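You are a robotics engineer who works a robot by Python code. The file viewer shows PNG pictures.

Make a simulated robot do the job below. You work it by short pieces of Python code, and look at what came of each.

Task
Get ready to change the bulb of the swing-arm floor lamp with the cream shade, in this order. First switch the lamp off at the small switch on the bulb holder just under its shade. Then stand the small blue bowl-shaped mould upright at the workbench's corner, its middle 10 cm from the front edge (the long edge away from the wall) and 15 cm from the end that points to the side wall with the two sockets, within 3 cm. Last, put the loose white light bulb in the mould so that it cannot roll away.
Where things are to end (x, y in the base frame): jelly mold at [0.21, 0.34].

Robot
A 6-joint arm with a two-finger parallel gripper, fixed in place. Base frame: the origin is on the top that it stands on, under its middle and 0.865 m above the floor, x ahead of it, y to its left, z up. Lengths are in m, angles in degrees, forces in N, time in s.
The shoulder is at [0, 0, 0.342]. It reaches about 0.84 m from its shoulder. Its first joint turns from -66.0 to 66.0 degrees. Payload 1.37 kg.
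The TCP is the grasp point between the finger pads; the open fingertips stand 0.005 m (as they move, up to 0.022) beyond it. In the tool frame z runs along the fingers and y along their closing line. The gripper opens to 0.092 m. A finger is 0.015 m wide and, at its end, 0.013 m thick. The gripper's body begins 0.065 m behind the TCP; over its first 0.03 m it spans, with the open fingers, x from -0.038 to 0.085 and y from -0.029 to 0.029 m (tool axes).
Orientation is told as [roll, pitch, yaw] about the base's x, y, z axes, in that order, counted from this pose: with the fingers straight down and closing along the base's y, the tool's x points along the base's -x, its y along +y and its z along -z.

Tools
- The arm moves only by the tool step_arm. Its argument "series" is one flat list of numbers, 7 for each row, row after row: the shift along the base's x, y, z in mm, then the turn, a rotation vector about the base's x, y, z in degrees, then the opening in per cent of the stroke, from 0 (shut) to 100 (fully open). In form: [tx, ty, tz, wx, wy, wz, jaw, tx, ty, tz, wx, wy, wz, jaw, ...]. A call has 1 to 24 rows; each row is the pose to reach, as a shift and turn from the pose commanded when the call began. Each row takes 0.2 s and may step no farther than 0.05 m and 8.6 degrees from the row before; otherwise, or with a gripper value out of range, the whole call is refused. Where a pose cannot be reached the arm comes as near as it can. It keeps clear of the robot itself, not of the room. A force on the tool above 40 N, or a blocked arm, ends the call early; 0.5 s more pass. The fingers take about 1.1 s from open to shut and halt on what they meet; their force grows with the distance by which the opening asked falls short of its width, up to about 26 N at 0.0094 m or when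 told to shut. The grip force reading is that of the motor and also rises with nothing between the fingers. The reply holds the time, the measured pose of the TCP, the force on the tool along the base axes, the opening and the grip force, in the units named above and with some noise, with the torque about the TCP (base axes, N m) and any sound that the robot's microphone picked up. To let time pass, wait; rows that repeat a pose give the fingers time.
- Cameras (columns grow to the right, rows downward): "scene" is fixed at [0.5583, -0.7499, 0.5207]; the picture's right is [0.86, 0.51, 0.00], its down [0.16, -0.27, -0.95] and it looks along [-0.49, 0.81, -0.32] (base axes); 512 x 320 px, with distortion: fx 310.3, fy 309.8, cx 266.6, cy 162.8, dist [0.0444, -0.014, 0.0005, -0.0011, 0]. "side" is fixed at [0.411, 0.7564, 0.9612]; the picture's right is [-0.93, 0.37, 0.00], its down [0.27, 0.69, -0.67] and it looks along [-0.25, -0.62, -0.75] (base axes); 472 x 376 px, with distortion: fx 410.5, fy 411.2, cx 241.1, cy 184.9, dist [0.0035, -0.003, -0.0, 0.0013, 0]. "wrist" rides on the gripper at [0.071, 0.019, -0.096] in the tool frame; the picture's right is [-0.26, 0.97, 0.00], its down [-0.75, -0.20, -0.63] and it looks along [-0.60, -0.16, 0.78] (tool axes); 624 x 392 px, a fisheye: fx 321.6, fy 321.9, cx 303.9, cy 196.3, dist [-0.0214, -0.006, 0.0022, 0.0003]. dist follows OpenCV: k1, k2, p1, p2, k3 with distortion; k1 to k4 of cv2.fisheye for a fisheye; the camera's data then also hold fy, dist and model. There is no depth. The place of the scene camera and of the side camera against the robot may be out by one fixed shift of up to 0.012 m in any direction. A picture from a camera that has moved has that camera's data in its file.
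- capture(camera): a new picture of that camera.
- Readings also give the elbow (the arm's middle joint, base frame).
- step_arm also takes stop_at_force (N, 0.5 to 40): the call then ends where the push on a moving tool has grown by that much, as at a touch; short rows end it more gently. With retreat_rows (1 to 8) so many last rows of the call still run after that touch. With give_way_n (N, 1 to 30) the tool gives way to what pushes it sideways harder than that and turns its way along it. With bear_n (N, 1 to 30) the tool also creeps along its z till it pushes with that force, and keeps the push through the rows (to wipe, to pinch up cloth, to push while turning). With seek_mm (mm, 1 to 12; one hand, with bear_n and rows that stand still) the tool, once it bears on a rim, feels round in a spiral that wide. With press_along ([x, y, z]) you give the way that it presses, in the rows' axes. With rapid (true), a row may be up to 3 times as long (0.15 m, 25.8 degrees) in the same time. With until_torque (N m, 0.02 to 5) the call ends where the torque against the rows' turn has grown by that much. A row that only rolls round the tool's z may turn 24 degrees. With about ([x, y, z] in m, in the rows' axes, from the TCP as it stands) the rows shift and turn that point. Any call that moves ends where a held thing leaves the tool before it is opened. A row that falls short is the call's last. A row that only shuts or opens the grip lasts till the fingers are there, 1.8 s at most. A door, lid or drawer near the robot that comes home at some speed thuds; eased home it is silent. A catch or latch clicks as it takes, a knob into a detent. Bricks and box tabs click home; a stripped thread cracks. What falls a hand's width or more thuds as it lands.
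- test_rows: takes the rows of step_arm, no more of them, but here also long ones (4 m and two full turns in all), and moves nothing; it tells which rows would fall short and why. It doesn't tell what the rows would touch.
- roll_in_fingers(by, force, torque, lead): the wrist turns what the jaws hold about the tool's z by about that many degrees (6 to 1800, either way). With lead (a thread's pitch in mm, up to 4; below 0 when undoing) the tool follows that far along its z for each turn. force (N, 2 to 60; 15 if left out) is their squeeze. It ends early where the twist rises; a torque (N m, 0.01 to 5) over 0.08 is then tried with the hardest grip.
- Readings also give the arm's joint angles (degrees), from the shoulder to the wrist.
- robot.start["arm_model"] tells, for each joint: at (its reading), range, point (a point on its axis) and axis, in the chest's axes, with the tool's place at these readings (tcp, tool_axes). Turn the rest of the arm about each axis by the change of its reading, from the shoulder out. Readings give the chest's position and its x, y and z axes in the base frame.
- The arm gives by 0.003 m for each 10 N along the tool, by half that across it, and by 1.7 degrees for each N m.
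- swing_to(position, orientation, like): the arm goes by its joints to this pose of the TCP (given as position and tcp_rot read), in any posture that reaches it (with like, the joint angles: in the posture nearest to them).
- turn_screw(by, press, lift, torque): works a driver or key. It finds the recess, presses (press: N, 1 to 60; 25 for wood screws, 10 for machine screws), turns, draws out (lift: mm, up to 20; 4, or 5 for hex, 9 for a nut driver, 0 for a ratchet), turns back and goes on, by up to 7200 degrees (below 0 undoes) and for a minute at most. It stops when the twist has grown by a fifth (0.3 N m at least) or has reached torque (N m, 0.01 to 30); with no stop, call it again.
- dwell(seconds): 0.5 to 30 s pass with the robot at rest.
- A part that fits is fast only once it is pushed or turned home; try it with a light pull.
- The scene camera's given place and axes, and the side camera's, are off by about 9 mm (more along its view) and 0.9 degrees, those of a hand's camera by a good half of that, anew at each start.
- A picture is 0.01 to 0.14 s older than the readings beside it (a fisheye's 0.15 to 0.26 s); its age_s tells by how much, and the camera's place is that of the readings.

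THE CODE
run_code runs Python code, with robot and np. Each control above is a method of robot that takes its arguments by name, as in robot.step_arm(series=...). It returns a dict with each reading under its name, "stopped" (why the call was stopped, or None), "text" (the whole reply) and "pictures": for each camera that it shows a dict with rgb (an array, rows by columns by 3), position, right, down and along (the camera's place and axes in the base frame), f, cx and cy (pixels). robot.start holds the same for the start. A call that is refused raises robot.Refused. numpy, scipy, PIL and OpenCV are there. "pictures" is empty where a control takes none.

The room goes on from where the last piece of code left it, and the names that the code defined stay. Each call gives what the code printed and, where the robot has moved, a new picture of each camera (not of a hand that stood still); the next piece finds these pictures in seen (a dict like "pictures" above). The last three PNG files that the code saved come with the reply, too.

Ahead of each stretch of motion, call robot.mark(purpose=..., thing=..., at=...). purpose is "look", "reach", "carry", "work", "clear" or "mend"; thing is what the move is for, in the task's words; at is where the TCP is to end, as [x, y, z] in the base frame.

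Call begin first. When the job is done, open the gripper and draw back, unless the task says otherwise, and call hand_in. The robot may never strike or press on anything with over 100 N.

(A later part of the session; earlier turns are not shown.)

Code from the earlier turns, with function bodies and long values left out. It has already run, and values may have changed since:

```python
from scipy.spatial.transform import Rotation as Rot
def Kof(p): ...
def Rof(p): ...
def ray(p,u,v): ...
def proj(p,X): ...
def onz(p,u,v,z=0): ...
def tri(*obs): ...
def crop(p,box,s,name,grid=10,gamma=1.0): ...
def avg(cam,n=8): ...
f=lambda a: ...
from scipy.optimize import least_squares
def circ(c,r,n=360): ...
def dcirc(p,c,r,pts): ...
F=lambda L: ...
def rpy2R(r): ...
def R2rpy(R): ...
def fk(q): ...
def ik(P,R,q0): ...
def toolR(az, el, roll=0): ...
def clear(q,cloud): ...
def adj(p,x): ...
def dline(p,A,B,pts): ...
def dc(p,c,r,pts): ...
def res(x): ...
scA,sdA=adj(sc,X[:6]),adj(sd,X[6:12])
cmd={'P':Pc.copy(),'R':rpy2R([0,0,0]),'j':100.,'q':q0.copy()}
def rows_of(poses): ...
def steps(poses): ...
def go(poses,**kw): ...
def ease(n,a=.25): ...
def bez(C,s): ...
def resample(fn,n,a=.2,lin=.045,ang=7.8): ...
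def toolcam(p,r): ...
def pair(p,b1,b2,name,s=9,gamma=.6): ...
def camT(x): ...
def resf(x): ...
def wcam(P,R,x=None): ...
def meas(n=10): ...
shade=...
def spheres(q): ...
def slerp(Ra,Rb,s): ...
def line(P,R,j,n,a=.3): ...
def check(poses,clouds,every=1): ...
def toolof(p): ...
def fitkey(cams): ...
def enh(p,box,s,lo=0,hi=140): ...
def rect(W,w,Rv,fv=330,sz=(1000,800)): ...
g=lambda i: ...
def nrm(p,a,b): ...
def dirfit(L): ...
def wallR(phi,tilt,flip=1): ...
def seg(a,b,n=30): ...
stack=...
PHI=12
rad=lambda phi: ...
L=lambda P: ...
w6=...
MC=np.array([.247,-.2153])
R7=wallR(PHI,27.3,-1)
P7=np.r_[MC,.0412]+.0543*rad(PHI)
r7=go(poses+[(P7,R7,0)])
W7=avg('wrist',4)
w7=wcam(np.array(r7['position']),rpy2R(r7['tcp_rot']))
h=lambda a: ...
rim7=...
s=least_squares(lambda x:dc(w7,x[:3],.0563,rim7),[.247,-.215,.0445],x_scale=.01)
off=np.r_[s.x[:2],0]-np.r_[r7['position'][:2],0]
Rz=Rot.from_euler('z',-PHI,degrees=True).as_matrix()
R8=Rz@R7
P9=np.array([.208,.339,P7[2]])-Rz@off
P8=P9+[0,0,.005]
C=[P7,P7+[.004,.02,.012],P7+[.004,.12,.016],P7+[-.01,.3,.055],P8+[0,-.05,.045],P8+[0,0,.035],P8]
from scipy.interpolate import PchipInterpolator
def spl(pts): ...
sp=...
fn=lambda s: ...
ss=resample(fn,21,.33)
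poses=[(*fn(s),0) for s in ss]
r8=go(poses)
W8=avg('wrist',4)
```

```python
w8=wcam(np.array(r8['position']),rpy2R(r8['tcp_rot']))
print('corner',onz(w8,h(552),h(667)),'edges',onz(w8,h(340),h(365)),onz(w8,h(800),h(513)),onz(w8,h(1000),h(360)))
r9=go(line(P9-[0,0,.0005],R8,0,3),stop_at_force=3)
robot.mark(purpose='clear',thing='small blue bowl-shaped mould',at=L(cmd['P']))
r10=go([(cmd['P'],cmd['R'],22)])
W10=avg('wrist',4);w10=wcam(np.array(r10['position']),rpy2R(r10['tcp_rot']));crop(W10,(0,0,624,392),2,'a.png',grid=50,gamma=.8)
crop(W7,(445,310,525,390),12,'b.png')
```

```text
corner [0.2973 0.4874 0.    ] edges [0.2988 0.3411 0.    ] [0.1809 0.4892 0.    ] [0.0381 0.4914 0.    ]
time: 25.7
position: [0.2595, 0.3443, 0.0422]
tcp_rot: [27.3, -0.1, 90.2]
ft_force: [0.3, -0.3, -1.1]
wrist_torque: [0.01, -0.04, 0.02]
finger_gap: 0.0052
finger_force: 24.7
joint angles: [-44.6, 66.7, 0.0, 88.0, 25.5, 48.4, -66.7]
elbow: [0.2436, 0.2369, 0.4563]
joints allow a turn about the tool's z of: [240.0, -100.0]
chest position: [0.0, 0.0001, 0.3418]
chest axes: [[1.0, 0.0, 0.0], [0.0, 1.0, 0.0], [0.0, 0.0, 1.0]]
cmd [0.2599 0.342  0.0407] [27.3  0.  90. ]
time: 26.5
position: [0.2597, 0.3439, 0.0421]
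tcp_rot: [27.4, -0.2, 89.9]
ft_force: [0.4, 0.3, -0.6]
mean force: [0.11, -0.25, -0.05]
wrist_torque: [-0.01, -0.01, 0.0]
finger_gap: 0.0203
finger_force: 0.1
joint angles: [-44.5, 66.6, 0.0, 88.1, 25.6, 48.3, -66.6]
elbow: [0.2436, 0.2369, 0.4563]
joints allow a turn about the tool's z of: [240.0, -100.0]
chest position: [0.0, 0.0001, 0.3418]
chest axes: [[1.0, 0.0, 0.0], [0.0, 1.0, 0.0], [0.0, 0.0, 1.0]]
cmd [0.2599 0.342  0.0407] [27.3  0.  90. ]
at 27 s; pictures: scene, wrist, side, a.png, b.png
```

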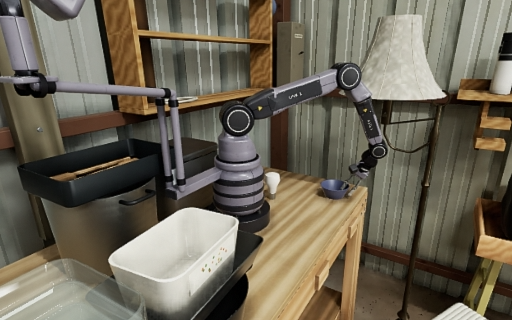

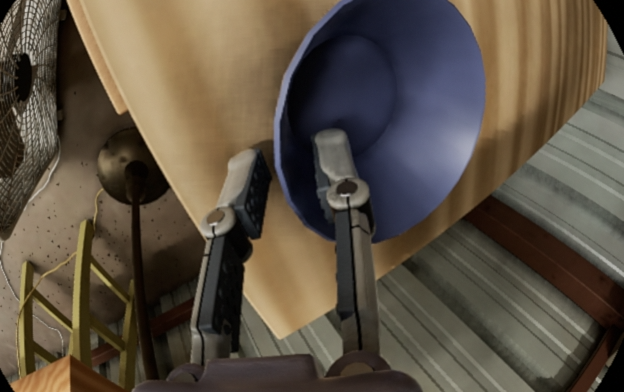

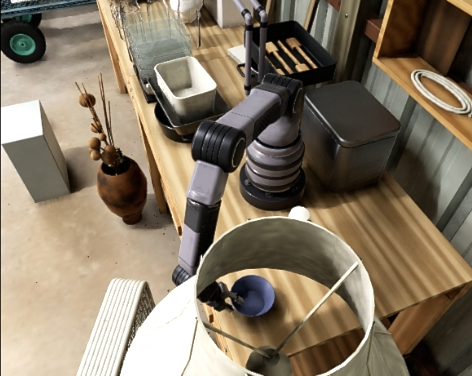

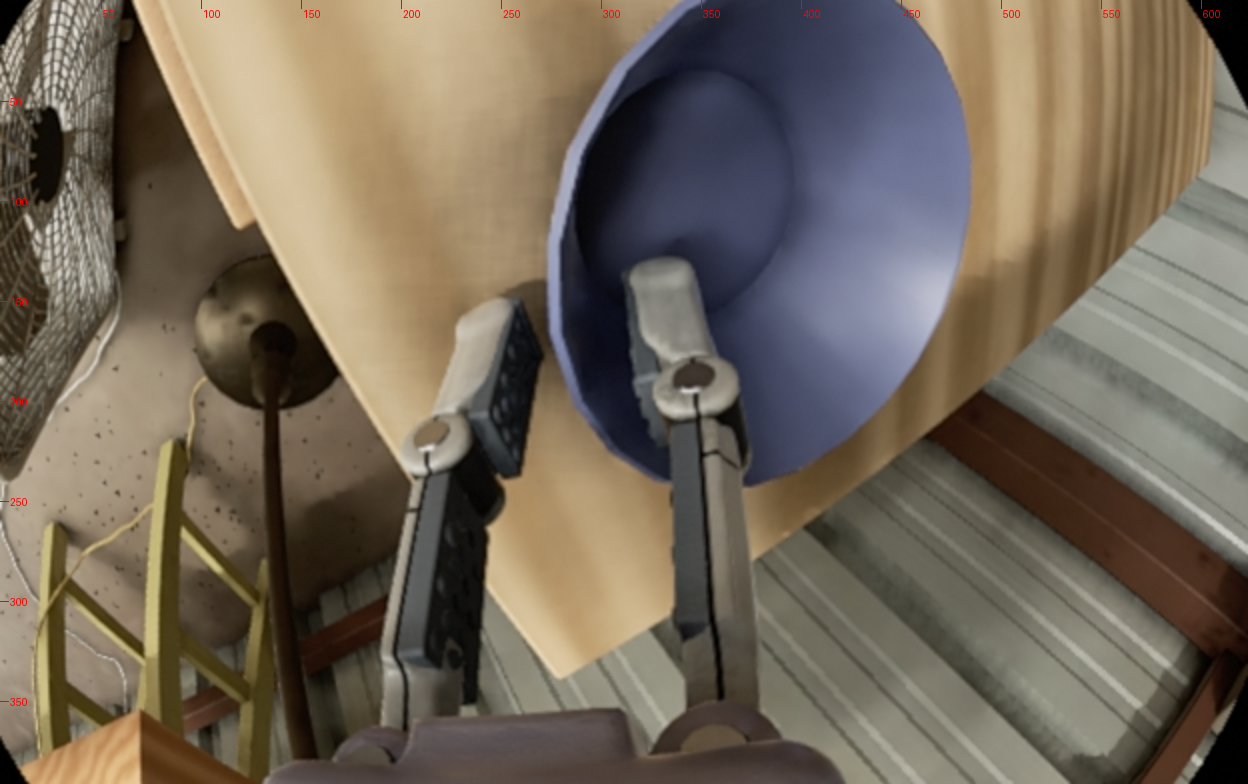

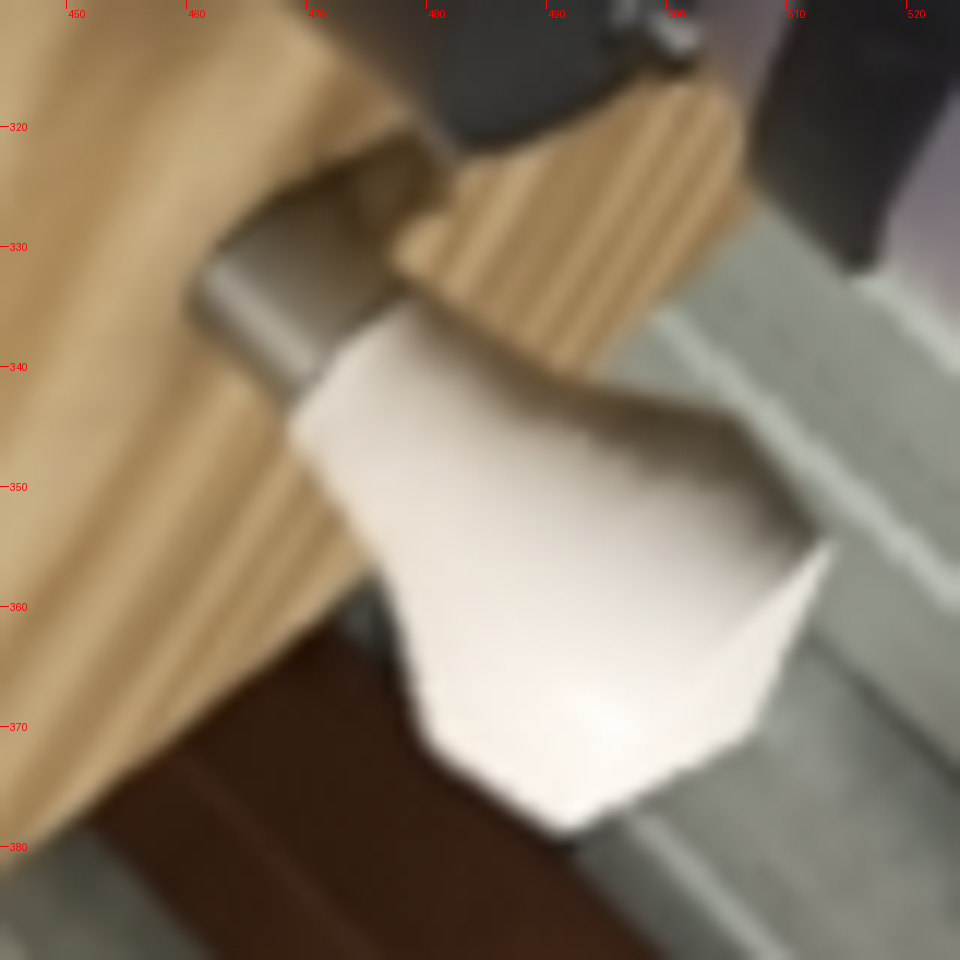

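```python
H=lambda Ls:[(h(a),h(b)) for a,b in Ls]
rim10=H([(682,0),(615,72),(568,150),(548,250),(552,335),(572,400),(605,450),(660,483),(760,486),(835,452),(905,380),(950,285),(972,170),(955,80),(900,0)])
flo10=H([(703,70),(650,82),(760,100),(790,170),(778,245),(735,300)])
s=least_squares(lambda x:np.r_[dc(w10,x[:3],.0563,rim10),dc(w10,[x[0],x[1],x[3]],.0326,flo10)],[.207,.34,.0445,.003],x_scale=.01);print(s.x,s.fun.round(1));M2=s.x[:3]
print('corner',onz(w10,h(562),h(680)))
print('bulb',tri((w7,497.5,362),(w6,490.8,332),(scA,272.2,177),(sdA,298.5,215.8)))
print('cap',tri((w7,474,338.3),(w6,469.5,307.8),(scA,272,192.7)))
Bc=np.array([.014,.193])
def atplane(p,u,v,c):
    o,d=ray(p,u,v);n=np.r_[c-o[:2],0];n/=np.linalg.norm(n);Xp=o+d*((np.r_[c,0]-o)@n)/(d@n);return np.array([(Xp-np.r_[c,0])@np.cross(n,[0,0,1]),Xp[2]])
for uv in [(460,335),(472,324.5),(469,343.5),(479,333),(476.5,357.5),(490,341),(480,371.5),(505.5,344),(491,379.3),(514.3,354),(507.3,370.5)]:print(uv,atplane(w7,*uv,Bc))
for uv in [(456.7,304),(466,295),(464.5,312.5),(475,303),(471,325),(485,311),(474.3,340),(498.5,314.7),(484.7,348),(507,325.5),(499.3,340.7)]:print(uv,atplane(w6,*uv,Bc))
```

```text
[0.2062 0.3415 0.0447 0.0015] [ 0.6 -0.7  1.9  0.1 -0.6 -0.6 -0.  -1.2 -0.2  1.5  1.1 -1.1  0.3  0.1
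 -0.   0.2 -0.3 -1.3 -1.   0.5  1.1]
corner [0.2977 0.4919 0.    ]
bulb (array([0.0138, 0.1929, 0.0882]), [0.0017346389986019524, 0.004404781118619615, 0.0032658014909729546, 0.0029242573377368077])
cap (array([0.029 , 0.1676, 0.0353]), [0.0021300723522424546, 0.003287399920857893, 0.0013242175070879174])
(460, 335) [0.0094 0.0046]
(472, 324.5) [-0.017   0.0075]
(469, 343.5) [0.009  0.0276]
(479, 333) [-0.0147  0.0278]
(476.5, 357.5) [0.0165 0.0555]
(490, 341) [-0.0176  0.0527]
(480, 371.5) [0.0283 0.078 ]
(505.5, 344) [-0.0311  0.0774]
(491, 379.3) [0.0246 0.1023]
(514.3, 354) [-0.0292  0.1015]
(507.3, 370.5) [-0.0031  0.1125]
(456.7, 304) [0.0082 0.0066]
(466, 295) [-0.0149  0.0072]
(464.5, 312.5) [0.0082 0.0296]
(475, 303) [-0.0165  0.0311]
(471, 325) [0.0145 0.056 ]
(485, 311) [-0.0194  0.056 ]
(474.3, 340) [0.0272 0.0812]
(498.5, 314.7) [-0.0317  0.0796]
(484.7, 348) [0.023  0.1058]
(507, 325.5) [-0.0295  0.1054]
(499.3, 340.7) [-0.003   0.1151]
at 27 s; pictures: none, as the robot has not moved
```

```python
mould=np.vstack([circ([M2[0],M2[1],z],r,60) for z,r in[(.0447,.0563),(.03,.049),(.015,.041)]])
table=np.array([[x,y,0] for x in np.arange(-.05,.3,.01) for y in np.arange(.05,.49,.01)])
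base=np.vstack([circ([0,0,z],r,60) for z,r in[(.045,.104),(.1,.088),(.15,.088),(.2,.08),(.28,.06)]])
NK=np.array([.015,.192,.040]);Rb=toolR(174,-17,180);P11=NK-Rb[:,2]*.085
Pa=cmd['P'];Ra=cmd['R']
sp=spl([Pa,Pa-Ra[:,2]*.02,Pa-Ra[:,2]*.04+[0,-.002,0],[.275,.30,.108],[.22,.225,.105],P11-Rb[:,2]*.04+[0,.004,0],P11])
def sm(s,a,b): t=np.clip((s-a)/(b-a),0,1);return .5*t+.5*t*t*(3-2*t)
fn=lambda s:(sp(s),slerp(Ra,Rb,sm(s,.12,.95)))
ss=resample(fn,20,.2);poses=[(*fn(s),22+43*sm(s,.15,.9)) for s in ss];check(poses,[mould,shade,table,base])
print(robot.test_rows(series=rows_of(poses+[(NK-Rb[:,2]*.012,Rb,60)]))['text'])
qg,e=ik(NK-Rb[:,2]*.012,Rb,[-40,80,0,125,55,60,-20]);print(qg,e,[clear(qg,c) for c in (mould,table,base)])
for az in (60,75,90,110):
    Rp=toolR(az,-46,0);Pp=np.r_[M2[:2],.053]+.028*rad(az)-Rp[:,2]*.012
    for seed in ([-55,60,0,130,-10,-50,0],[-55,60,0,130,150,50,-150]):
        q,e=ik(Pp,Rp,seed);print(az,q.round(0),round(e,1),[(round(float(a),3),b) for a,b in(clear(q,c) for c in (shade,table,base))])
```

```text
0 [0.2624 0.342  0.0454] [-44.  66.   0.  88.  25.  49. -66.] 0.0 [(0.014, 'f'), (0.077, 'fore'), (0.012, 'f'), (0.023, 'upper')]
1 [0.2697 0.342  0.0596] [-44.  65.   0.  87.  24.  51. -65.] 0.0 [(0.014, 'f'), (0.075, 'fore'), (0.027, 'f'), (0.024, 'upper')]
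2 [0.2782 0.3375 0.0823] [-43.  62.   0.  87.  22.  55. -63.] 0.0 [(0.025, 'f'), (0.074, 'fore'), (0.049, 'f'), (0.026, 'upper')]
3 [0.2771 0.3204 0.0996] [-41.  60.   0.  88.  21.  58. -58.] 0.0 [(0.035, 'f'), (0.08, 'fore'), (0.066, 'f'), (0.027, 'upper')]
4 [0.2752 0.3017 0.1079] [-40.  60.   0.  90.  20.  61. -53.] 0.0 [(0.045, 'f'), (0.091, 'fore'), (0.074, 'f'), (0.028, 'upper')]
5 [0.2711 0.2866 0.1079] [-38.  60.   0.  90.  19.  64. -48.] 0.0 [(0.049, 'f'), (0.103, 'fore'), (0.074, 'f'), (0.027, 'upper')]
6 [0.2632 0.272  0.1076] [-37.  61.   0.  92.  19.  66. -44.] 0.0 [(0.053, 'f'), (0.113, 'fore'), (0.074, 'f'), (0.027, 'upper')]
7 [0.2533 0.2583 0.1071] [-36.  61.   0.  93.  19.  67. -39.] 0.0 [(0.058, 'f'), (0.124, 'fore'), (0.074, 'f'), (0.026, 'upper')]
8 [0.2423 0.2457 0.1065] [-35.  62.   0.  95.  20.  69. -35.] 0.0 [(0.061, 'f'), (0.134, 'fore'), (0.074, 'f'), (0.026, 'upper')]
9 [0.2311 0.2345 0.1058] [-34.  62.   0.  97.  21.  70. -30.] 0.0 [(0.064, 'f'), (0.144, 'fore'), (0.075, 'f'), (0.026, 'upper')]
10 [0.2201 0.2251 0.105 ] [-33.  63.   0.  99.  22.  71. -26.] 0.0 [(0.066, 'f'), (0.153, 'fore'), (0.076, 'f'), (0.025, 'upper')]
11 [0.2089 0.2165 0.1032] [-32.  64.   0. 101.  23.  72. -22.] 0.0 [(0.069, 'f'), (0.159, 'elbow'), (0.076, 'f'), (0.024, 'upper')]
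12 [0.1964 0.2077 0.0997] [-31.  65.   0. 103.  24.  72. -18.] 0.0 [(0.072, 'f'), (0.165, 'elbow'), (0.074, 'f'), (0.024, 'upper')]
13 [0.1827 0.1991 0.0948] [-30.  67.   0. 105.  26.  71. -14.] 0.0 [(0.076, 'f'), (0.172, 'elbow'), (0.072, 'f'), (0.023, 'upper')]
14 [0.1675 0.1914 0.0889] [-29.  69.   0. 107.  28.  70. -11.] 0.0 [(0.077, 'f'), (0.179, 'elbow'), (0.068, 'f'), (0.021, 'upper')]
15 [0.1504 0.1856 0.0823] [-29.  70.   0. 110.  30.  69.  -8.] 0.0 [(0.078, 'f'), (0.186, 'elbow'), (0.064, 'f'), (0.02, 'upper')]
16 [0.1315 0.1835 0.0758] [-28.  72.   0. 112.  33.  67.  -6.] 0.0 [(0.081, 'f'), (0.19, 'elbow'), (0.058, 'box'), (0.019, 'upper')]
17 [0.1144 0.1835 0.0705] [-29.  74.   0. 114.  37.  66.  -6.] 0.0 [(0.085, 'f'), (0.19, 'elbow'), (0.05, 'box'), (0.017, 'upper')]
18 [0.1008 0.1835 0.0663] [-30.  75.   0. 116.  39.  64.  -7.] 0.0 [(0.086, 'body'), (0.186, 'elbow'), (0.046, 'box'), (0.017, 'upper')]
19 [0.0958 0.1835 0.0649] [-30.  75.   0. 117.  39.  63.  -8.] 0.0 [(0.086, 'body'), (0.184, 'elbow'), (0.045, 'box'), (0.017, 'upper')]
(np.float64(0.0246), np.float64(7.13))
every row is in reach
[-39.074   80.6786   0.     123.3807  53.7     57.1623 -20.0874] 4.308670737375477e-13 [(np.float64(0.08179464385215195), 'fore'), (np.float64(0.023039559650250608), 'box'), (np.float64(0.012979319510413166), 'upper')]
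60 [-58.  62.   0. 133.  -1. -60.  -1.] 0.0 [(0.106, 'elbow'), (0.042, 'f'), (0.026, 'upper')]
60 [ -53.   61.    0.  131.  164.   54. -172.] 33.3 [(0.114, 'elbow'), (0.041, 'f'), (0.027, 'upper')]
75 [-53.  62.   0. 132. -18. -58.  -7.] 0.0 [(0.113, 'elbow'), (0.042, 'f'), (0.026, 'upper')]
75 [ -50.   60.    0.  128.  149.   47. -172.] 36.3 [(0.117, 'elbow'), (0.043, 'f'), (0.028, 'upper')]
90 [-48.  62.   0. 129. -36. -53.  -9.] 0.0 [(0.121, 'elbow'), (0.042, 'f'), (0.026, 'upper')]
90 [ -46.   60.    0.  123.  129.   43. -172.] 32.6 [(0.123, 'elbow'), (0.044, 'f'), (0.028, 'upper')]
110 [-44.  62.   0. 123. -62. -46.  -6.] 0.0 [(0.127, 'elbow'), (0.042, 'f'), (0.026, 'upper')]
110 [ -43.   61.    0.  118.  106.   42. -172.] 20.1 [(0.125, 'elbow'), (0.043, 'f'), (0.027, 'upper')]
at 27 s; pictures: scene, wrist, side
```

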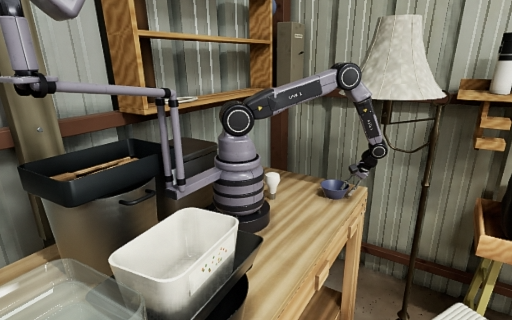

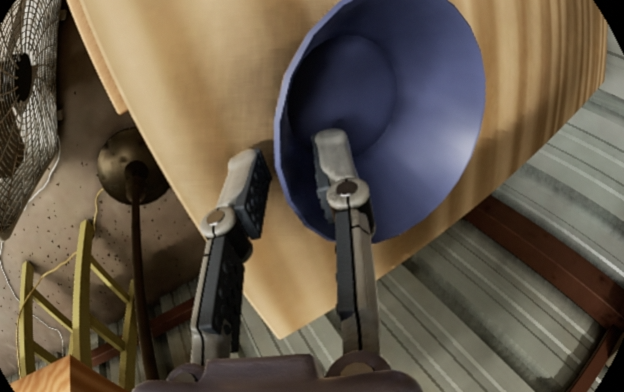

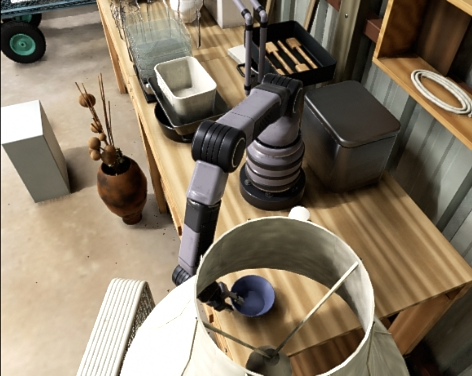

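```python
robot.mark(purpose='reach',thing='loose white light bulb',at=L(P11))
r11=go(poses)
W11=avg('wrist');w11=wcam(np.array(r11['position']),rpy2R(r11['tcp_rot']))
print(proj(w11,[[.015,.192,z] for z in (0,.022,.04,.073,.108)]))
crop(W11,(200,0,400,200),6,'a.png')
```

```text
time: 30.8
position: [0.0953, 0.1854, 0.0665]
tcp_rot: [0.4, 73.0, -5.5]
ft_force: [-0.2, -1.2, 1.0]
wrist_torque: [0.02, -0.03, 0.0]
finger_gap: 0.0598
finger_force: 0.1
joint angles: [-30.6, 75.1, 0.0, 117.1, 39.6, 63.3, -8.2]
elbow: [0.3053, 0.1806, 0.4052]
joints allow a turn about the tool's z of: [180.0, -160.0]
chest position: [0.0, 0.0001, 0.3418]
chest axes: [[1.0, 0.0, 0.0], [0.0, 1.0, 0.0], [0.0, 0.0, 1.0]]
cmd [0.0958 0.1835 0.0649] [ 0. 73. -6.]
[[307.9883 148.8921]
 [299.3596 125.6932]
 [291.2294 104.0595]
 [273.4834  57.594 ]
 [250.4796  -1.0769]]
at 31 s; pictures: scene, wrist, side, a.png
```

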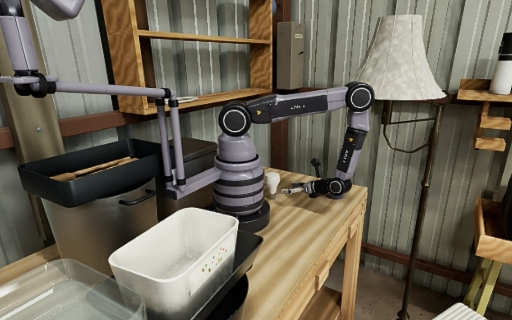

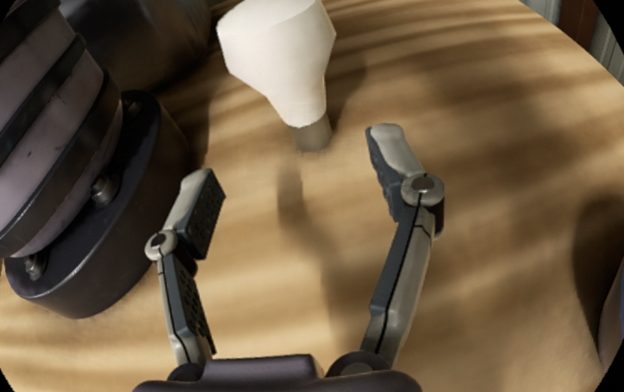

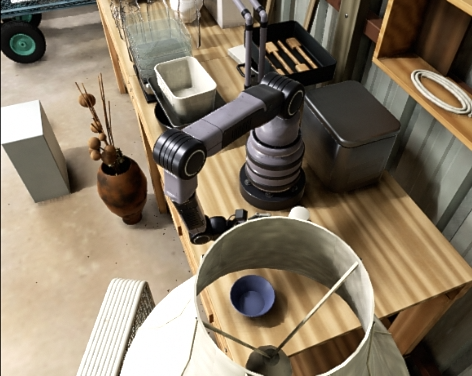

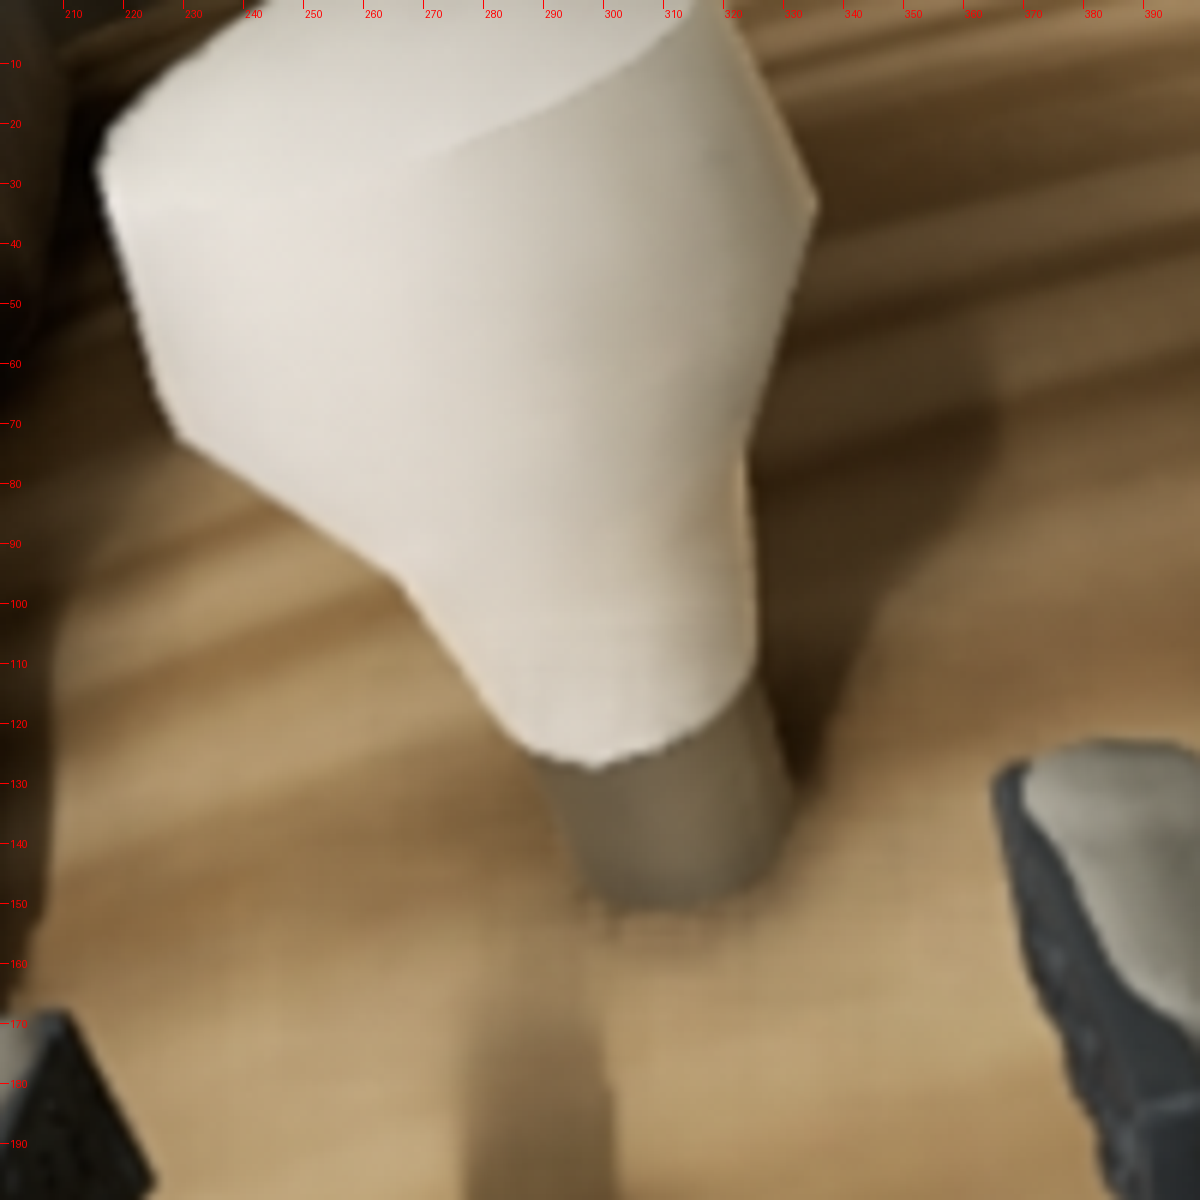

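```python
ringA=[(297,148),(303,151),(313,151.3),(324,147.5),(330,140),(331.5,132)]
ringB=[(283.5,121),(289,125),(298.5,127.3),(310,124),(320,117.5),(325.5,108)]
ringD=[(224.8,64),(229,72.5),(336,33.5)]
ringE=[(215.3,27),(218,20.5),(270,25.5),(290,17.5),(305,9.5),(315,1)]
def sil(p,c,r,uv):
    a=atplane(p,*uv,np.array(c[:2]));return [(abs(a[0])-r)*500,(a[1]-c[2])*300]
def rb_(x):
    c=x[:2];z=x[2:6];r=x[6:10];o=[dc(w11,[*c,z[i]],r[i],g_) for i,g_ in enumerate((ringA,ringB,ringD,ringE))]
    for i,uvs in enumerate([[(460,335)],[(468.5,345),(479.5,333)],[(480,371.5),(505.5,344)],[(491,379.3),(514.3,354)]]):
        for uv in uvs:o.append(sil(w7,[*c,z[i]],r[i],uv))
    o.append((proj(sdA,[*c,(z[2]+z[3])/2])[0]-[298.5,216])/1.5);return np.concatenate(o)
s=least_squares(rb_,[.014,.193,.003,.028,.076,.1,.011,.013,.03,.027],x_scale=.01);print(s.x,s.fun.round(1));BX=s.x
s=least_squares(lambda x:dc(w11,[x[0],x[1],0],x[2],ringA),[.014,.193,.011],x_scale=.01);print('base on table',s.x)
for uv in[(266,96),(323.5,76)]:print(atplane(w11,*uv,BX[:2]))
```

```text
[0.009  0.197  0.0034 0.0274 0.0771 0.0996 0.013  0.0137 0.0301 0.0259] [-0.3 -0.3 -0.2  0.6 -0.   0.5 -0.2 -0.3  0.6 -0.2 -0.2  0.4  0.2  0.4
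 -0.5  0.2 -0.6  0.  -0.1 -0.  -0.2 -0.8 -0.  -0.2  0.1 -0.   0.   0.2
  0.1 -0.2 -0.1  0.4  0.7  0.9  0.5  1.7 -0.4]
base on table [0.0055 0.1972 0.0133]
[-0.0173  0.0473]
[0.0177 0.0476]
at 31 s; pictures: none, as the robot has not moved
```

```python
bias=np.array([-.0003,.0018,.0014])
NK=np.array([.008,.197,.037]);P12=NK-Rb[:,2]*.011-bias
C=[cmd['P'],P12-Rb[:,2]*.045,P12]
poses=[(bez(C,s),Rb,65-4*s) for s in ease(8,.3)];check(poses,[mould,table],7)
robot.mark(purpose='reach',thing='loose white light bulb',at=L(P12))
r12=go(poses)
W12=avg('wrist');w12=wcam(np.array(r12['position']),rpy2R(r12['tcp_rot']))
crop(W12,(150,0,450,260),4,'a.png',grid=20)
crop(avg('scene',4),(250,150,340,220),12,'b.png')
```

```text
0 [0.0935 0.1839 0.064 ] [-31.  75.   0. 117.  40.  63.  -8.] 0.0 [(0.086, 'body'), (0.044, 'box')]
7 [0.0188 0.1941 0.0388] [-41.  82.   0. 123.  56.  57. -21.] 0.0 [(0.077, 'fore'), (0.019, 'box')]
(np.float64(0.0148), np.float64(0.0))
time: 32.7
position: [0.0191, 0.1947, 0.0393]
tcp_rot: [0.7, 72.9, -5.3]
ft_force: [-0.2, 0.5, -0.5]
wrist_torque: [0.0, -0.02, -0.05]
finger_gap: 0.0573
finger_force: 0.1
joint angles: [-40.8, 81.4, 0.0, 123.5, 56.0, 57.2, -21.6]
elbow: [0.2736, 0.2347, 0.3658]
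joints allow a turn about the tool's z of: [190.0, -150.0]
chest position: [0.0, 0.0001, 0.3418]
chest axes: [[1.0, 0.0, 0.0], [0.0, 1.0, 0.0], [0.0, 0.0, 1.0]]
cmd [0.0188 0.1941 0.0388] [ 0. 73. -6.]
at 33 s; pictures: scene, wrist, side, a.png, b.png
```

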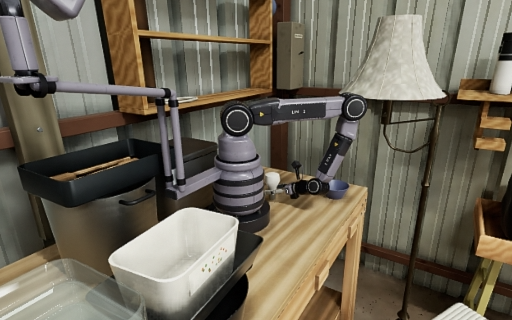

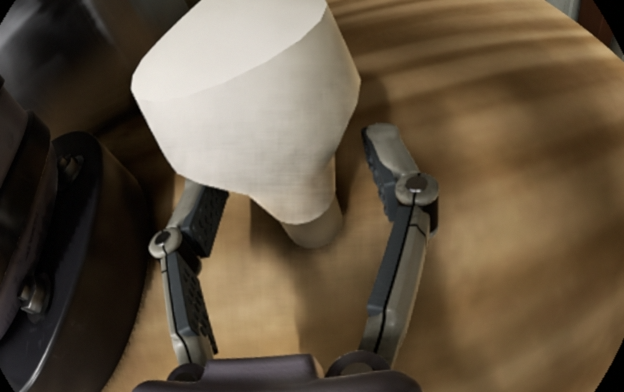

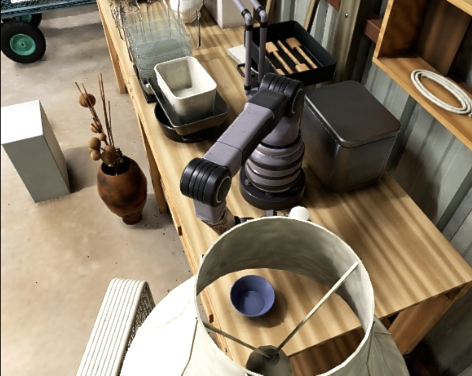

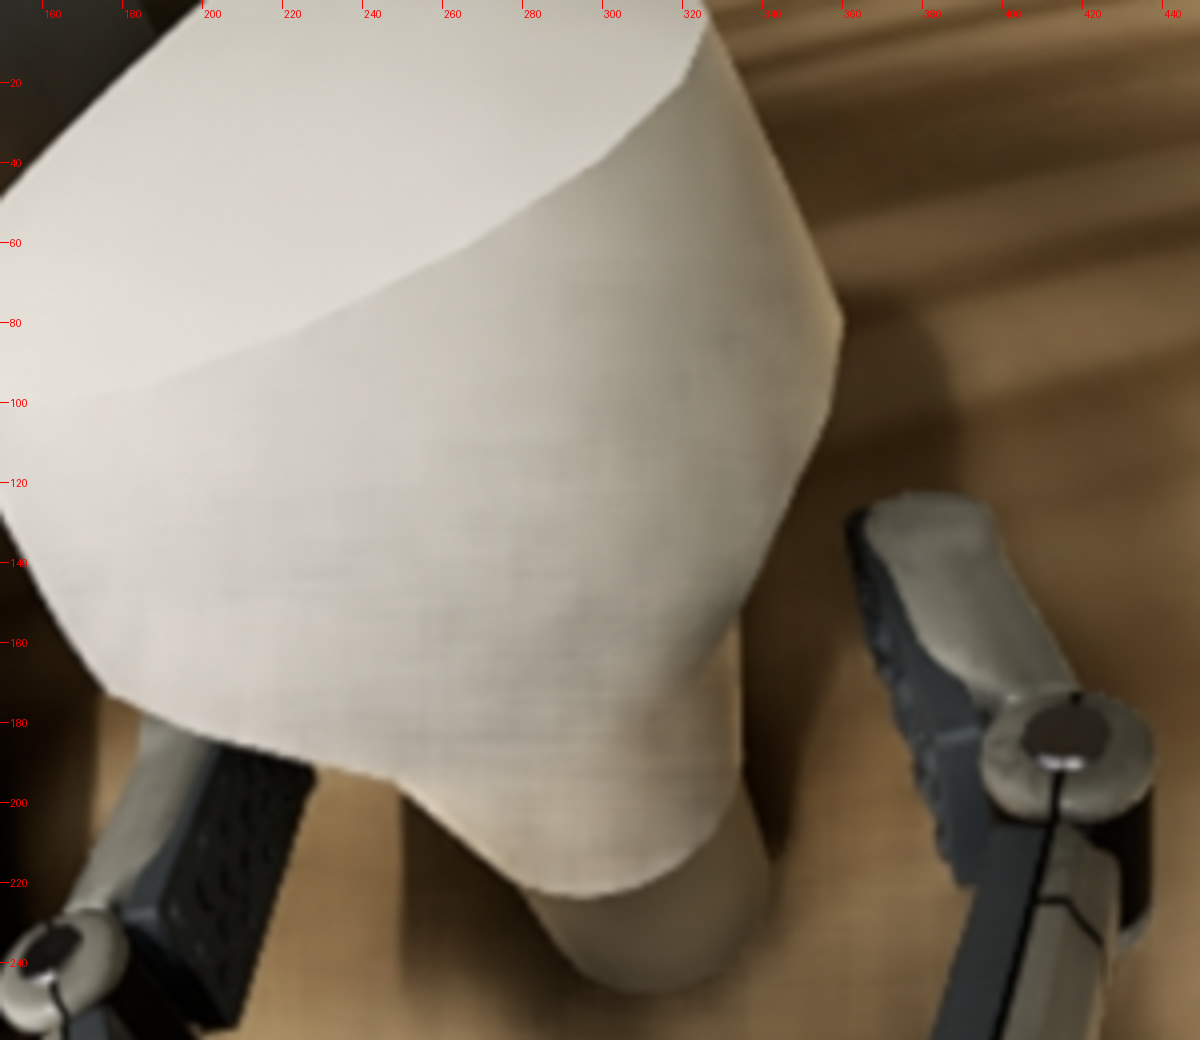

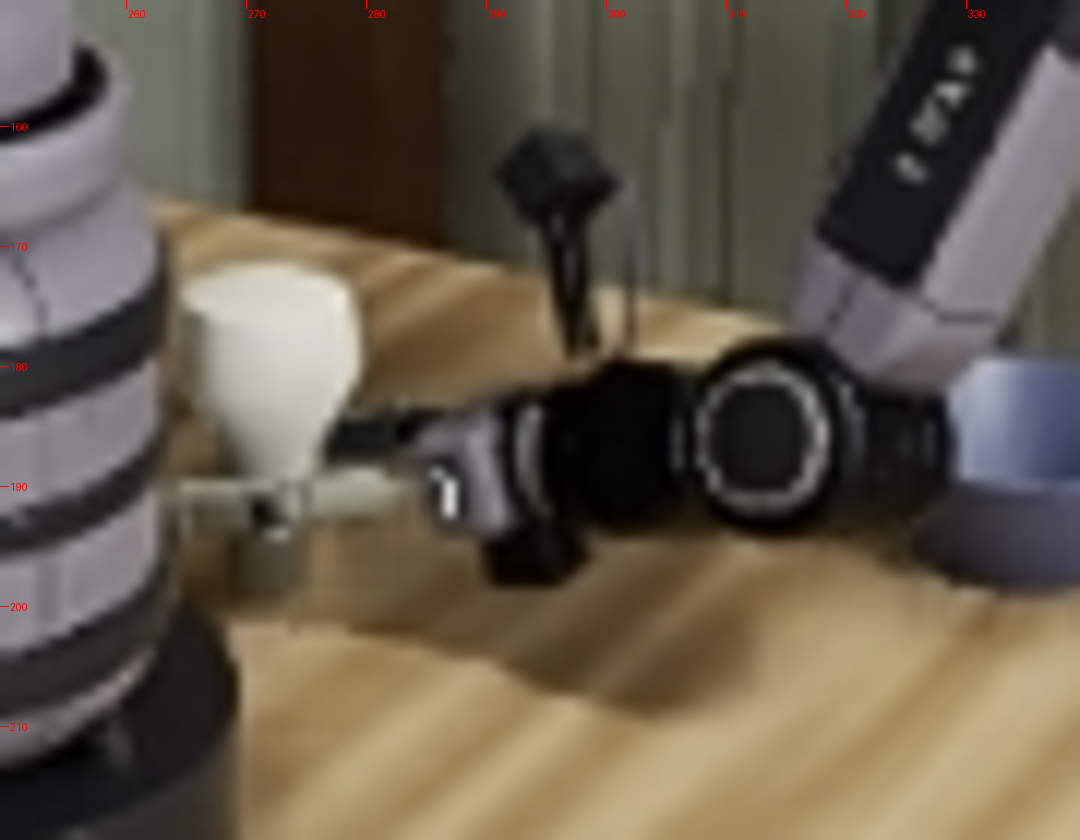

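```python
A2=[(290,236),(296,243),(305,247),(315,247.8),(328,243.5),(338,234),(342,221)]
B2=[(278,220.5),(286,223),(296,224.3),(309,221.5),(321,215),(330,206),(335.5,193)]
D2=[(175.5,172),(360.3,80),(357,102)]
E2=[(131,88),(134,73),(225,81),(265,61),(299,40),(320,20),(326,4)]
def rb2(x):
    c=x[:2];z=x[2:6];r=x[6:10]
    return np.concatenate([dc(w11,[*c,z[i]],r[i],g_) for i,g_ in enumerate((ringA,ringB,ringD,ringE))]+[dc(w12,[*c,z[i]],r[i],g_)/1.5 for i,g_ in enumerate((A2,B2,D2,E2))])
s=least_squares(rb2,BX,x_scale=.01);print(s.x,s.fun.round(1));BX2=s.x
Pm,Rm=np.array(r12['position']),rpy2R(r12['tcp_rot'])
print('neck in tool',Rm.T@(np.r_[BX2[:2],.037]-Pm))
```

```text
[0.0153 0.1973 0.0091 0.0329 0.0802 0.1008 0.0122 0.0136 0.0287 0.0244] [-0.  -0.4 -0.5  0.2 -0.2  0.7 -0.7 -0.6  0.4 -0.4 -0.6 -0.4  0.7  0.9
 -0.3  2.1  1.7 -2.  -2.1 -1.8 -1.4 -1.  -0.6 -0.3  0.2  0.6  0.8  0.5
 -0.1 -0.2  0.2  0.3  0.5  0.7  0.6 -0.2 -1.2  0.5 -0.6 -2.1  1.6  1.2
  1.3  0.7 -0.7]
neck in tool [-0.001   0.0021  0.0045]
at 33 s; pictures: none, as the robot has not moved
```

```python
P13=P12+Rb[:,1]*.002
robot.mark(purpose='reach',thing='loose white light bulb',at=L(P13))
r13=go([(P13,Rb,54),(P13,Rb,43)])
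if r13['finger_force']<6: r13=go([(P13,Rb,30)])
W13=avg('wrist');w13=wcam(np.array(r13['position']),rpy2R(r13['tcp_rot']))
crop(W13,(120,0,450,260),4,'a.png',grid=20)
```

```text
time: 33.4
position: [0.0187, 0.1969, 0.0405]
tcp_rot: [0.6, 72.9, -5.3]
ft_force: [-0.6, -0.1, -0.9]
wrist_torque: [-0.02, 0.0, 0.0]
finger_gap: 0.0393
finger_force: 0.0
joint angles: [-41.1, 81.3, 0.0, 123.2, 56.1, 57.5, -21.3]
elbow: [0.2718, 0.2343, 0.3652]
joints allow a turn about the tool's z of: [190.0, -150.0]
chest position: [0.0, 0.0001, 0.3418]
chest axes: [[1.0, 0.0, 0.0], [0.0, 1.0, 0.0], [0.0, 0.0, 1.0]]
cmd [0.019  0.1961 0.0388] [ 0. 73. -6.]
time: 34.2
position: [0.0188, 0.1969, 0.0406]
tcp_rot: [0.7, 72.9, -5.3]
ft_force: [0.0, -0.5, 0.5]
mean force: [-0.08, 0.17, 0.31]
wrist_torque: [0.01, 0.0, 0.0]
finger_gap: 0.0336
finger_force: 13.7
joint angles: [-41.1, 81.3, 0.0, 123.2, 56.1, 57.5, -21.3]
elbow: [0.2697, 0.2361, 0.3654]
joints allow a turn about the tool's z of: [190.0, -150.0]
chest position: [0.0, 0.0001, 0.3418]
chest axes: [[1.0, 0.0, 0.0], [0.0, 1.0, 0.0], [0.0, 0.0, 1.0]]
cmd [0.019  0.1961 0.0388] [ 0. 73. -6.]
at 34 s; pictures: scene, wrist, side, a.png
```

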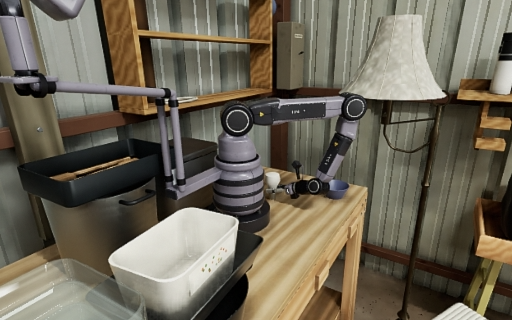

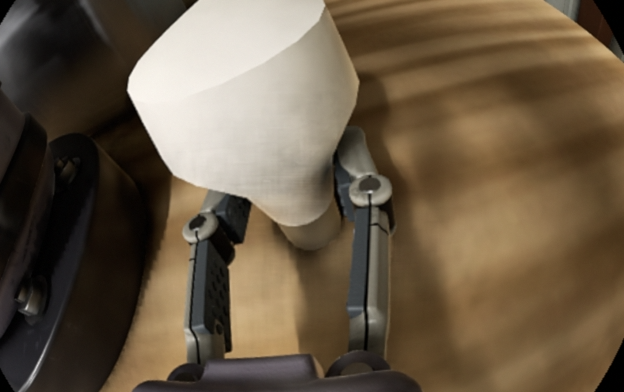

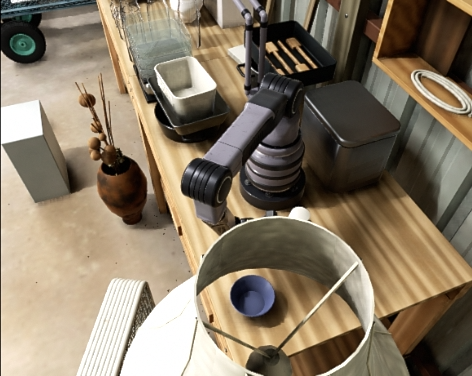

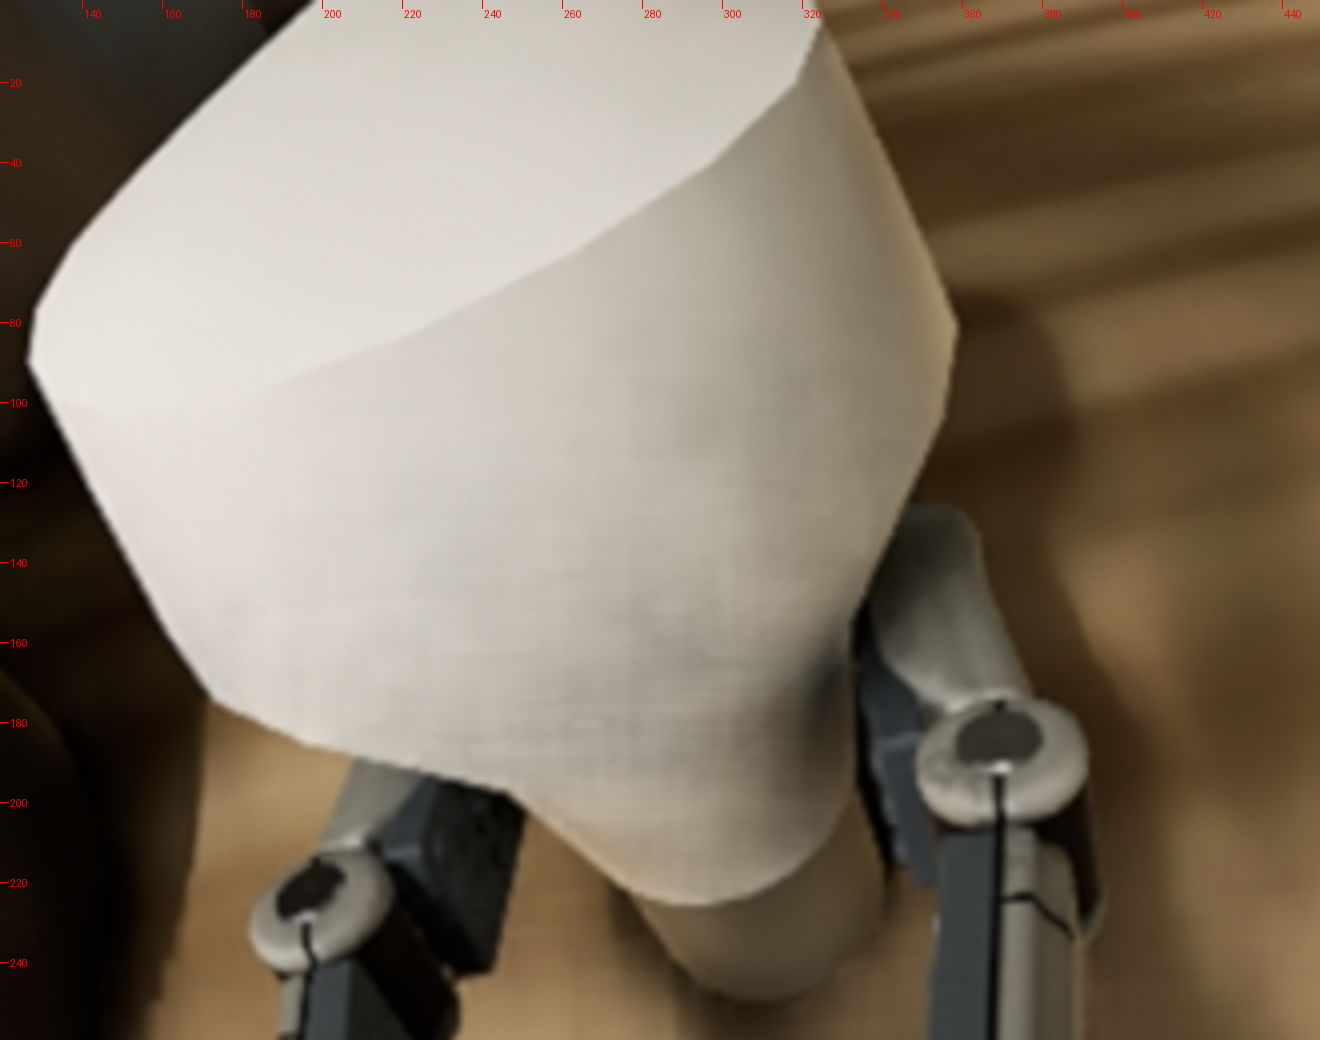

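```python
Pm,Rm=np.array(r13['position']),rpy2R(r13['tcp_rot'])
zz=np.r_[np.arange(.003,.11,.003),.077,.1];rr=np.interp(zz,[.003,.028,.05,.077,.1,.11],[.012,.0137,.0175,.0297,.0255,0])
BT=(np.vstack([circ([.011,.1975,z],r,25) for z,r in zip(zz,rr)])-Pm)@Rm
AZ=78;Rp=toolR(AZ,-45,0)
Bw=BT@Rp.T;low=Bw[np.argmin(Bw[:,2])];u=rad(AZ)
Pp=np.r_[M2[:2],.004]+u*(-.008-low@u)-[0,0,low[2]];print(Pp)
def wallgap(Xs):
    prof=np.vstack([seg([.0326,.003],[.054,.0447],60),[[.0563,.0447]]]);rz=np.c_[np.linalg.norm(Xs[:,:2]-M2[:2],axis=1),Xs[:,2]]
    return np.linalg.norm(rz[:,None]-prof[None],axis=2).min(1)
Xs=Bw+Pp;g_=wallgap(Xs);sd_=(Xs-np.r_[M2[:2],0])@u;print('gap globe side',g_[sd_<0].min(),'cap side',g_[sd_>0].min())
fing=np.array([[x,sy*y,z] for x in(-.0076,.0076) for sy in(-1,1) for y in(.022,.036) for z in np.linspace(-.03,.021,10)]);print('finger gap',wallgap(fing@Rp.T+Pp).min(),(fing@Rp.T+Pp)[:,2].min())
Pp_c=Pp-bias;P14=Pp_c+[0,0,.022]
qa,_=ik(cmd['P'],cmd['R'],cmd['q']);qa1,_=ik(cmd['P']+[.03,0,.11],cmd['R'],qa)
qz,e=ik(P14,Rp,[-52,60,0,130,-20,-55,-7]);qz1,_=ik(P14+[0,0,.13],Rp,qz);print(qa1,qz1,qz,e,clear(ik(Pp,Rp,qz)[0],table))
Cq=[qa,qa1,(qa1+qz1)/2+[0,-14,0,-2,0,0,0],qz1,qz]
fn=lambda s:fk(bez(Cq,s))[:2]
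ss=resample(fn,24,.16);poses=[(*fn(s),30) for s in ss]
from scipy.spatial.distance import cdist
for s_ in ss:
    q=bez(Cq,s_);P,R=fn(s_);Xs=BT@R.T+P;print(P,q.round(0),'bulb z',Xs[:,2].min().round(3),'mould',cdist(Xs,mould).min().round(3),'base',cdist(Xs,base).min().round(3),[(round(float(a),3),b) for a,b in (clear(q,c) for c in (shade,mould,table))])
print(steps(poses));print(robot.test_rows(series=rows_of(poses))['text'])
```

```text
[0.2123 0.3699 0.0611]
gap globe side 0.010488580333024394 cap side 0.0049020023885356645
finger gap 0.0005542686224745579 0.04090216868608283
[-37.0943  61.443    0.     132.1823  46.9811  63.3452 -10.369 ] [-51.7868  33.8132   0.     137.4909 -30.9735 -37.3512   6.3229] [-51.786   58.8652   0.     132.3904 -22.3277 -55.2685  -6.0176] 4.762276512531439e-13 (np.float64(0.04174541193419905), 'f')
[0.0212 0.1969 0.0442] [-41.  81.   0. 124.  56.  58. -21.] bulb z 0.007 mould 0.159 base 0.073 [(0.133, 'elbow'), (0.077, 'fore'), (0.024, 'box')]
[0.0285 0.1977 0.0596] [-40.  77.   0. 125.  54.  58. -19.] bulb z 0.022 mould 0.158 base 0.081 [(0.137, 'elbow'), (0.083, 'wrist'), (0.04, 'box')]
[0.041  0.1944 0.0782] [-40.  72.   0. 127.  50.  56. -16.] bulb z 0.039 mould 0.157 base 0.08 [(0.142, 'elbow'), (0.092, 'wrist'), (0.062, 'f')]
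[0.055  0.1875 0.0891] [-40.  67.   0. 128.  45.  52. -14.] bulb z 0.049 mould 0.148 base 0.075 [(0.144, 'elbow'), (0.102, 'box'), (0.072, 'f')]
[0.0695 0.1809 0.0938] [-40.  62.   0. 129.  40.  48. -12.] bulb z 0.052 mould 0.141 base 0.068 [(0.146, 'elbow'), (0.107, 'box'), (0.075, 'f')]
[0.085  0.176  0.0954] [-41.  59.   0. 130.  36.  43. -10.] bulb z 0.053 mould 0.133 base 0.064 [(0.151, 'elbow'), (0.11, 'box'), (0.076, 'f')]
[0.1015 0.1731 0.0956] [-41.  56.   0. 131.  31.  39.  -9.] bulb z 0.053 mould 0.123 base 0.064 [(0.156, 'elbow'), (0.112, 'box'), (0.075, 'f')]
[0.1189 0.1727 0.0954] [-42.  53.   0. 131.  27.  34.  -8.] bulb z 0.053 mould 0.113 base 0.069 [(0.162, 'elbow'), (0.114, 'f'), (0.074, 'f')]
[0.1369 0.1749 0.0953] [-42.  51.   0. 132.  23.  29.  -7.] bulb z 0.054 mould 0.102 base 0.076 [(0.166, 'fore'), (0.107, 'f'), (0.073, 'f')]
[0.155  0.1798 0.0959] [-43.  49.   0. 132.  19.  24.  -6.] bulb z 0.056 mould 0.09 base 0.086 [(0.166, 'fore'), (0.098, 'f'), (0.073, 'f')]
[0.1727 0.1874 0.0974] [-44.  47.   0. 133.  15.  19.  -5.] bulb z 0.059 mould 0.078 base 0.1 [(0.166, 'fore'), (0.087, 'f'), (0.075, 'f')]
[0.1896 0.1977 0.0998] [-44.  46.   0. 133.  11.  14.  -4.] bulb z 0.064 mould 0.067 base 0.116 [(0.166, 'fore'), (0.075, 'f'), (0.077, 'f')]
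[0.205  0.2104 0.1033] [-45.  44.   0. 133.   7.   8.  -3.] bulb z 0.07 mould 0.058 base 0.133 [(0.165, 'fore'), (0.064, 'f'), (0.08, 'f')]
[0.2185 0.2255 0.1077] [-46.  43.   0. 134.   3.   3.  -2.] bulb z 0.078 mould 0.051 base 0.152 [(0.164, 'fore'), (0.055, 'f'), (0.085, 'f')]
[0.2295 0.2427 0.1129] [-47.  43.   0. 134.  -1.  -3.  -2.] bulb z 0.083 mould 0.05 base 0.172 [(0.163, 'fore'), (0.051, 'f'), (0.09, 'f')]
[0.2377 0.2615 0.1187] [-47.  42.   0. 134.  -5.  -9.  -1.] bulb z 0.084 mould 0.054 base 0.193 [(0.162, 'fore'), (0.052, 'f'), (0.096, 'f')]
[0.2426 0.2815 0.1245] [-48.  42.   0. 134.  -9. -15.  -1.] bulb z 0.086 mould 0.052 base 0.211 [(0.161, 'fore'), (0.058, 'f'), (0.102, 'f')]
[0.2439 0.3024 0.1298] [-49.  42.   0. 135. -13. -21.  -0.] bulb z 0.088 mould 0.045 base 0.229 [(0.16, 'fore'), (0.066, 'f'), (0.108, 'f')]
[0.2413 0.3234 0.1335] [-50.  43.   0. 135. -16. -28.  -0.] bulb z 0.088 mould 0.044 base 0.245 [(0.158, 'fore'), (0.068, 'f'), (0.112, 'f')]
[0.2347 0.3439 0.1337] [-50.  45.   0. 134. -20. -36.  -1.] bulb z 0.083 mould 0.04 base 0.259 [(0.155, 'fore'), (0.068, 'f'), (0.113, 'f')]
[0.2245 0.3618 0.1257] [-51.  49.   0. 134. -23. -44.  -2.] bulb z 0.071 mould 0.039 base 0.268 [(0.15, 'fore'), (0.061, 'f'), (0.106, 'f')]
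[0.2157 0.3699 0.1046] [-52.  54.   0. 133. -23. -51.  -4.] bulb z 0.048 mould 0.031 base 0.267 [(0.135, 'elbow'), (0.041, 'f'), (0.085, 'f')]
[0.213  0.369  0.0874] [-52.  58.   0. 133. -23. -54.  -5.] bulb z 0.03 mould 0.024 base 0.263 [(0.124, 'elbow'), (0.025, 'f'), (0.068, 'f')]
[0.2126 0.3681 0.0817] [-52.  59.   0. 132. -22. -55.  -6.] bulb z 0.025 mould 0.021 base 0.262 [(0.121, 'elbow'), (0.02, 'f'), (0.062, 'f')]
(np.float64(0.0243), np.float64(7.7))
every row is in reach
at 34 s; pictures: scene, wrist, side
```

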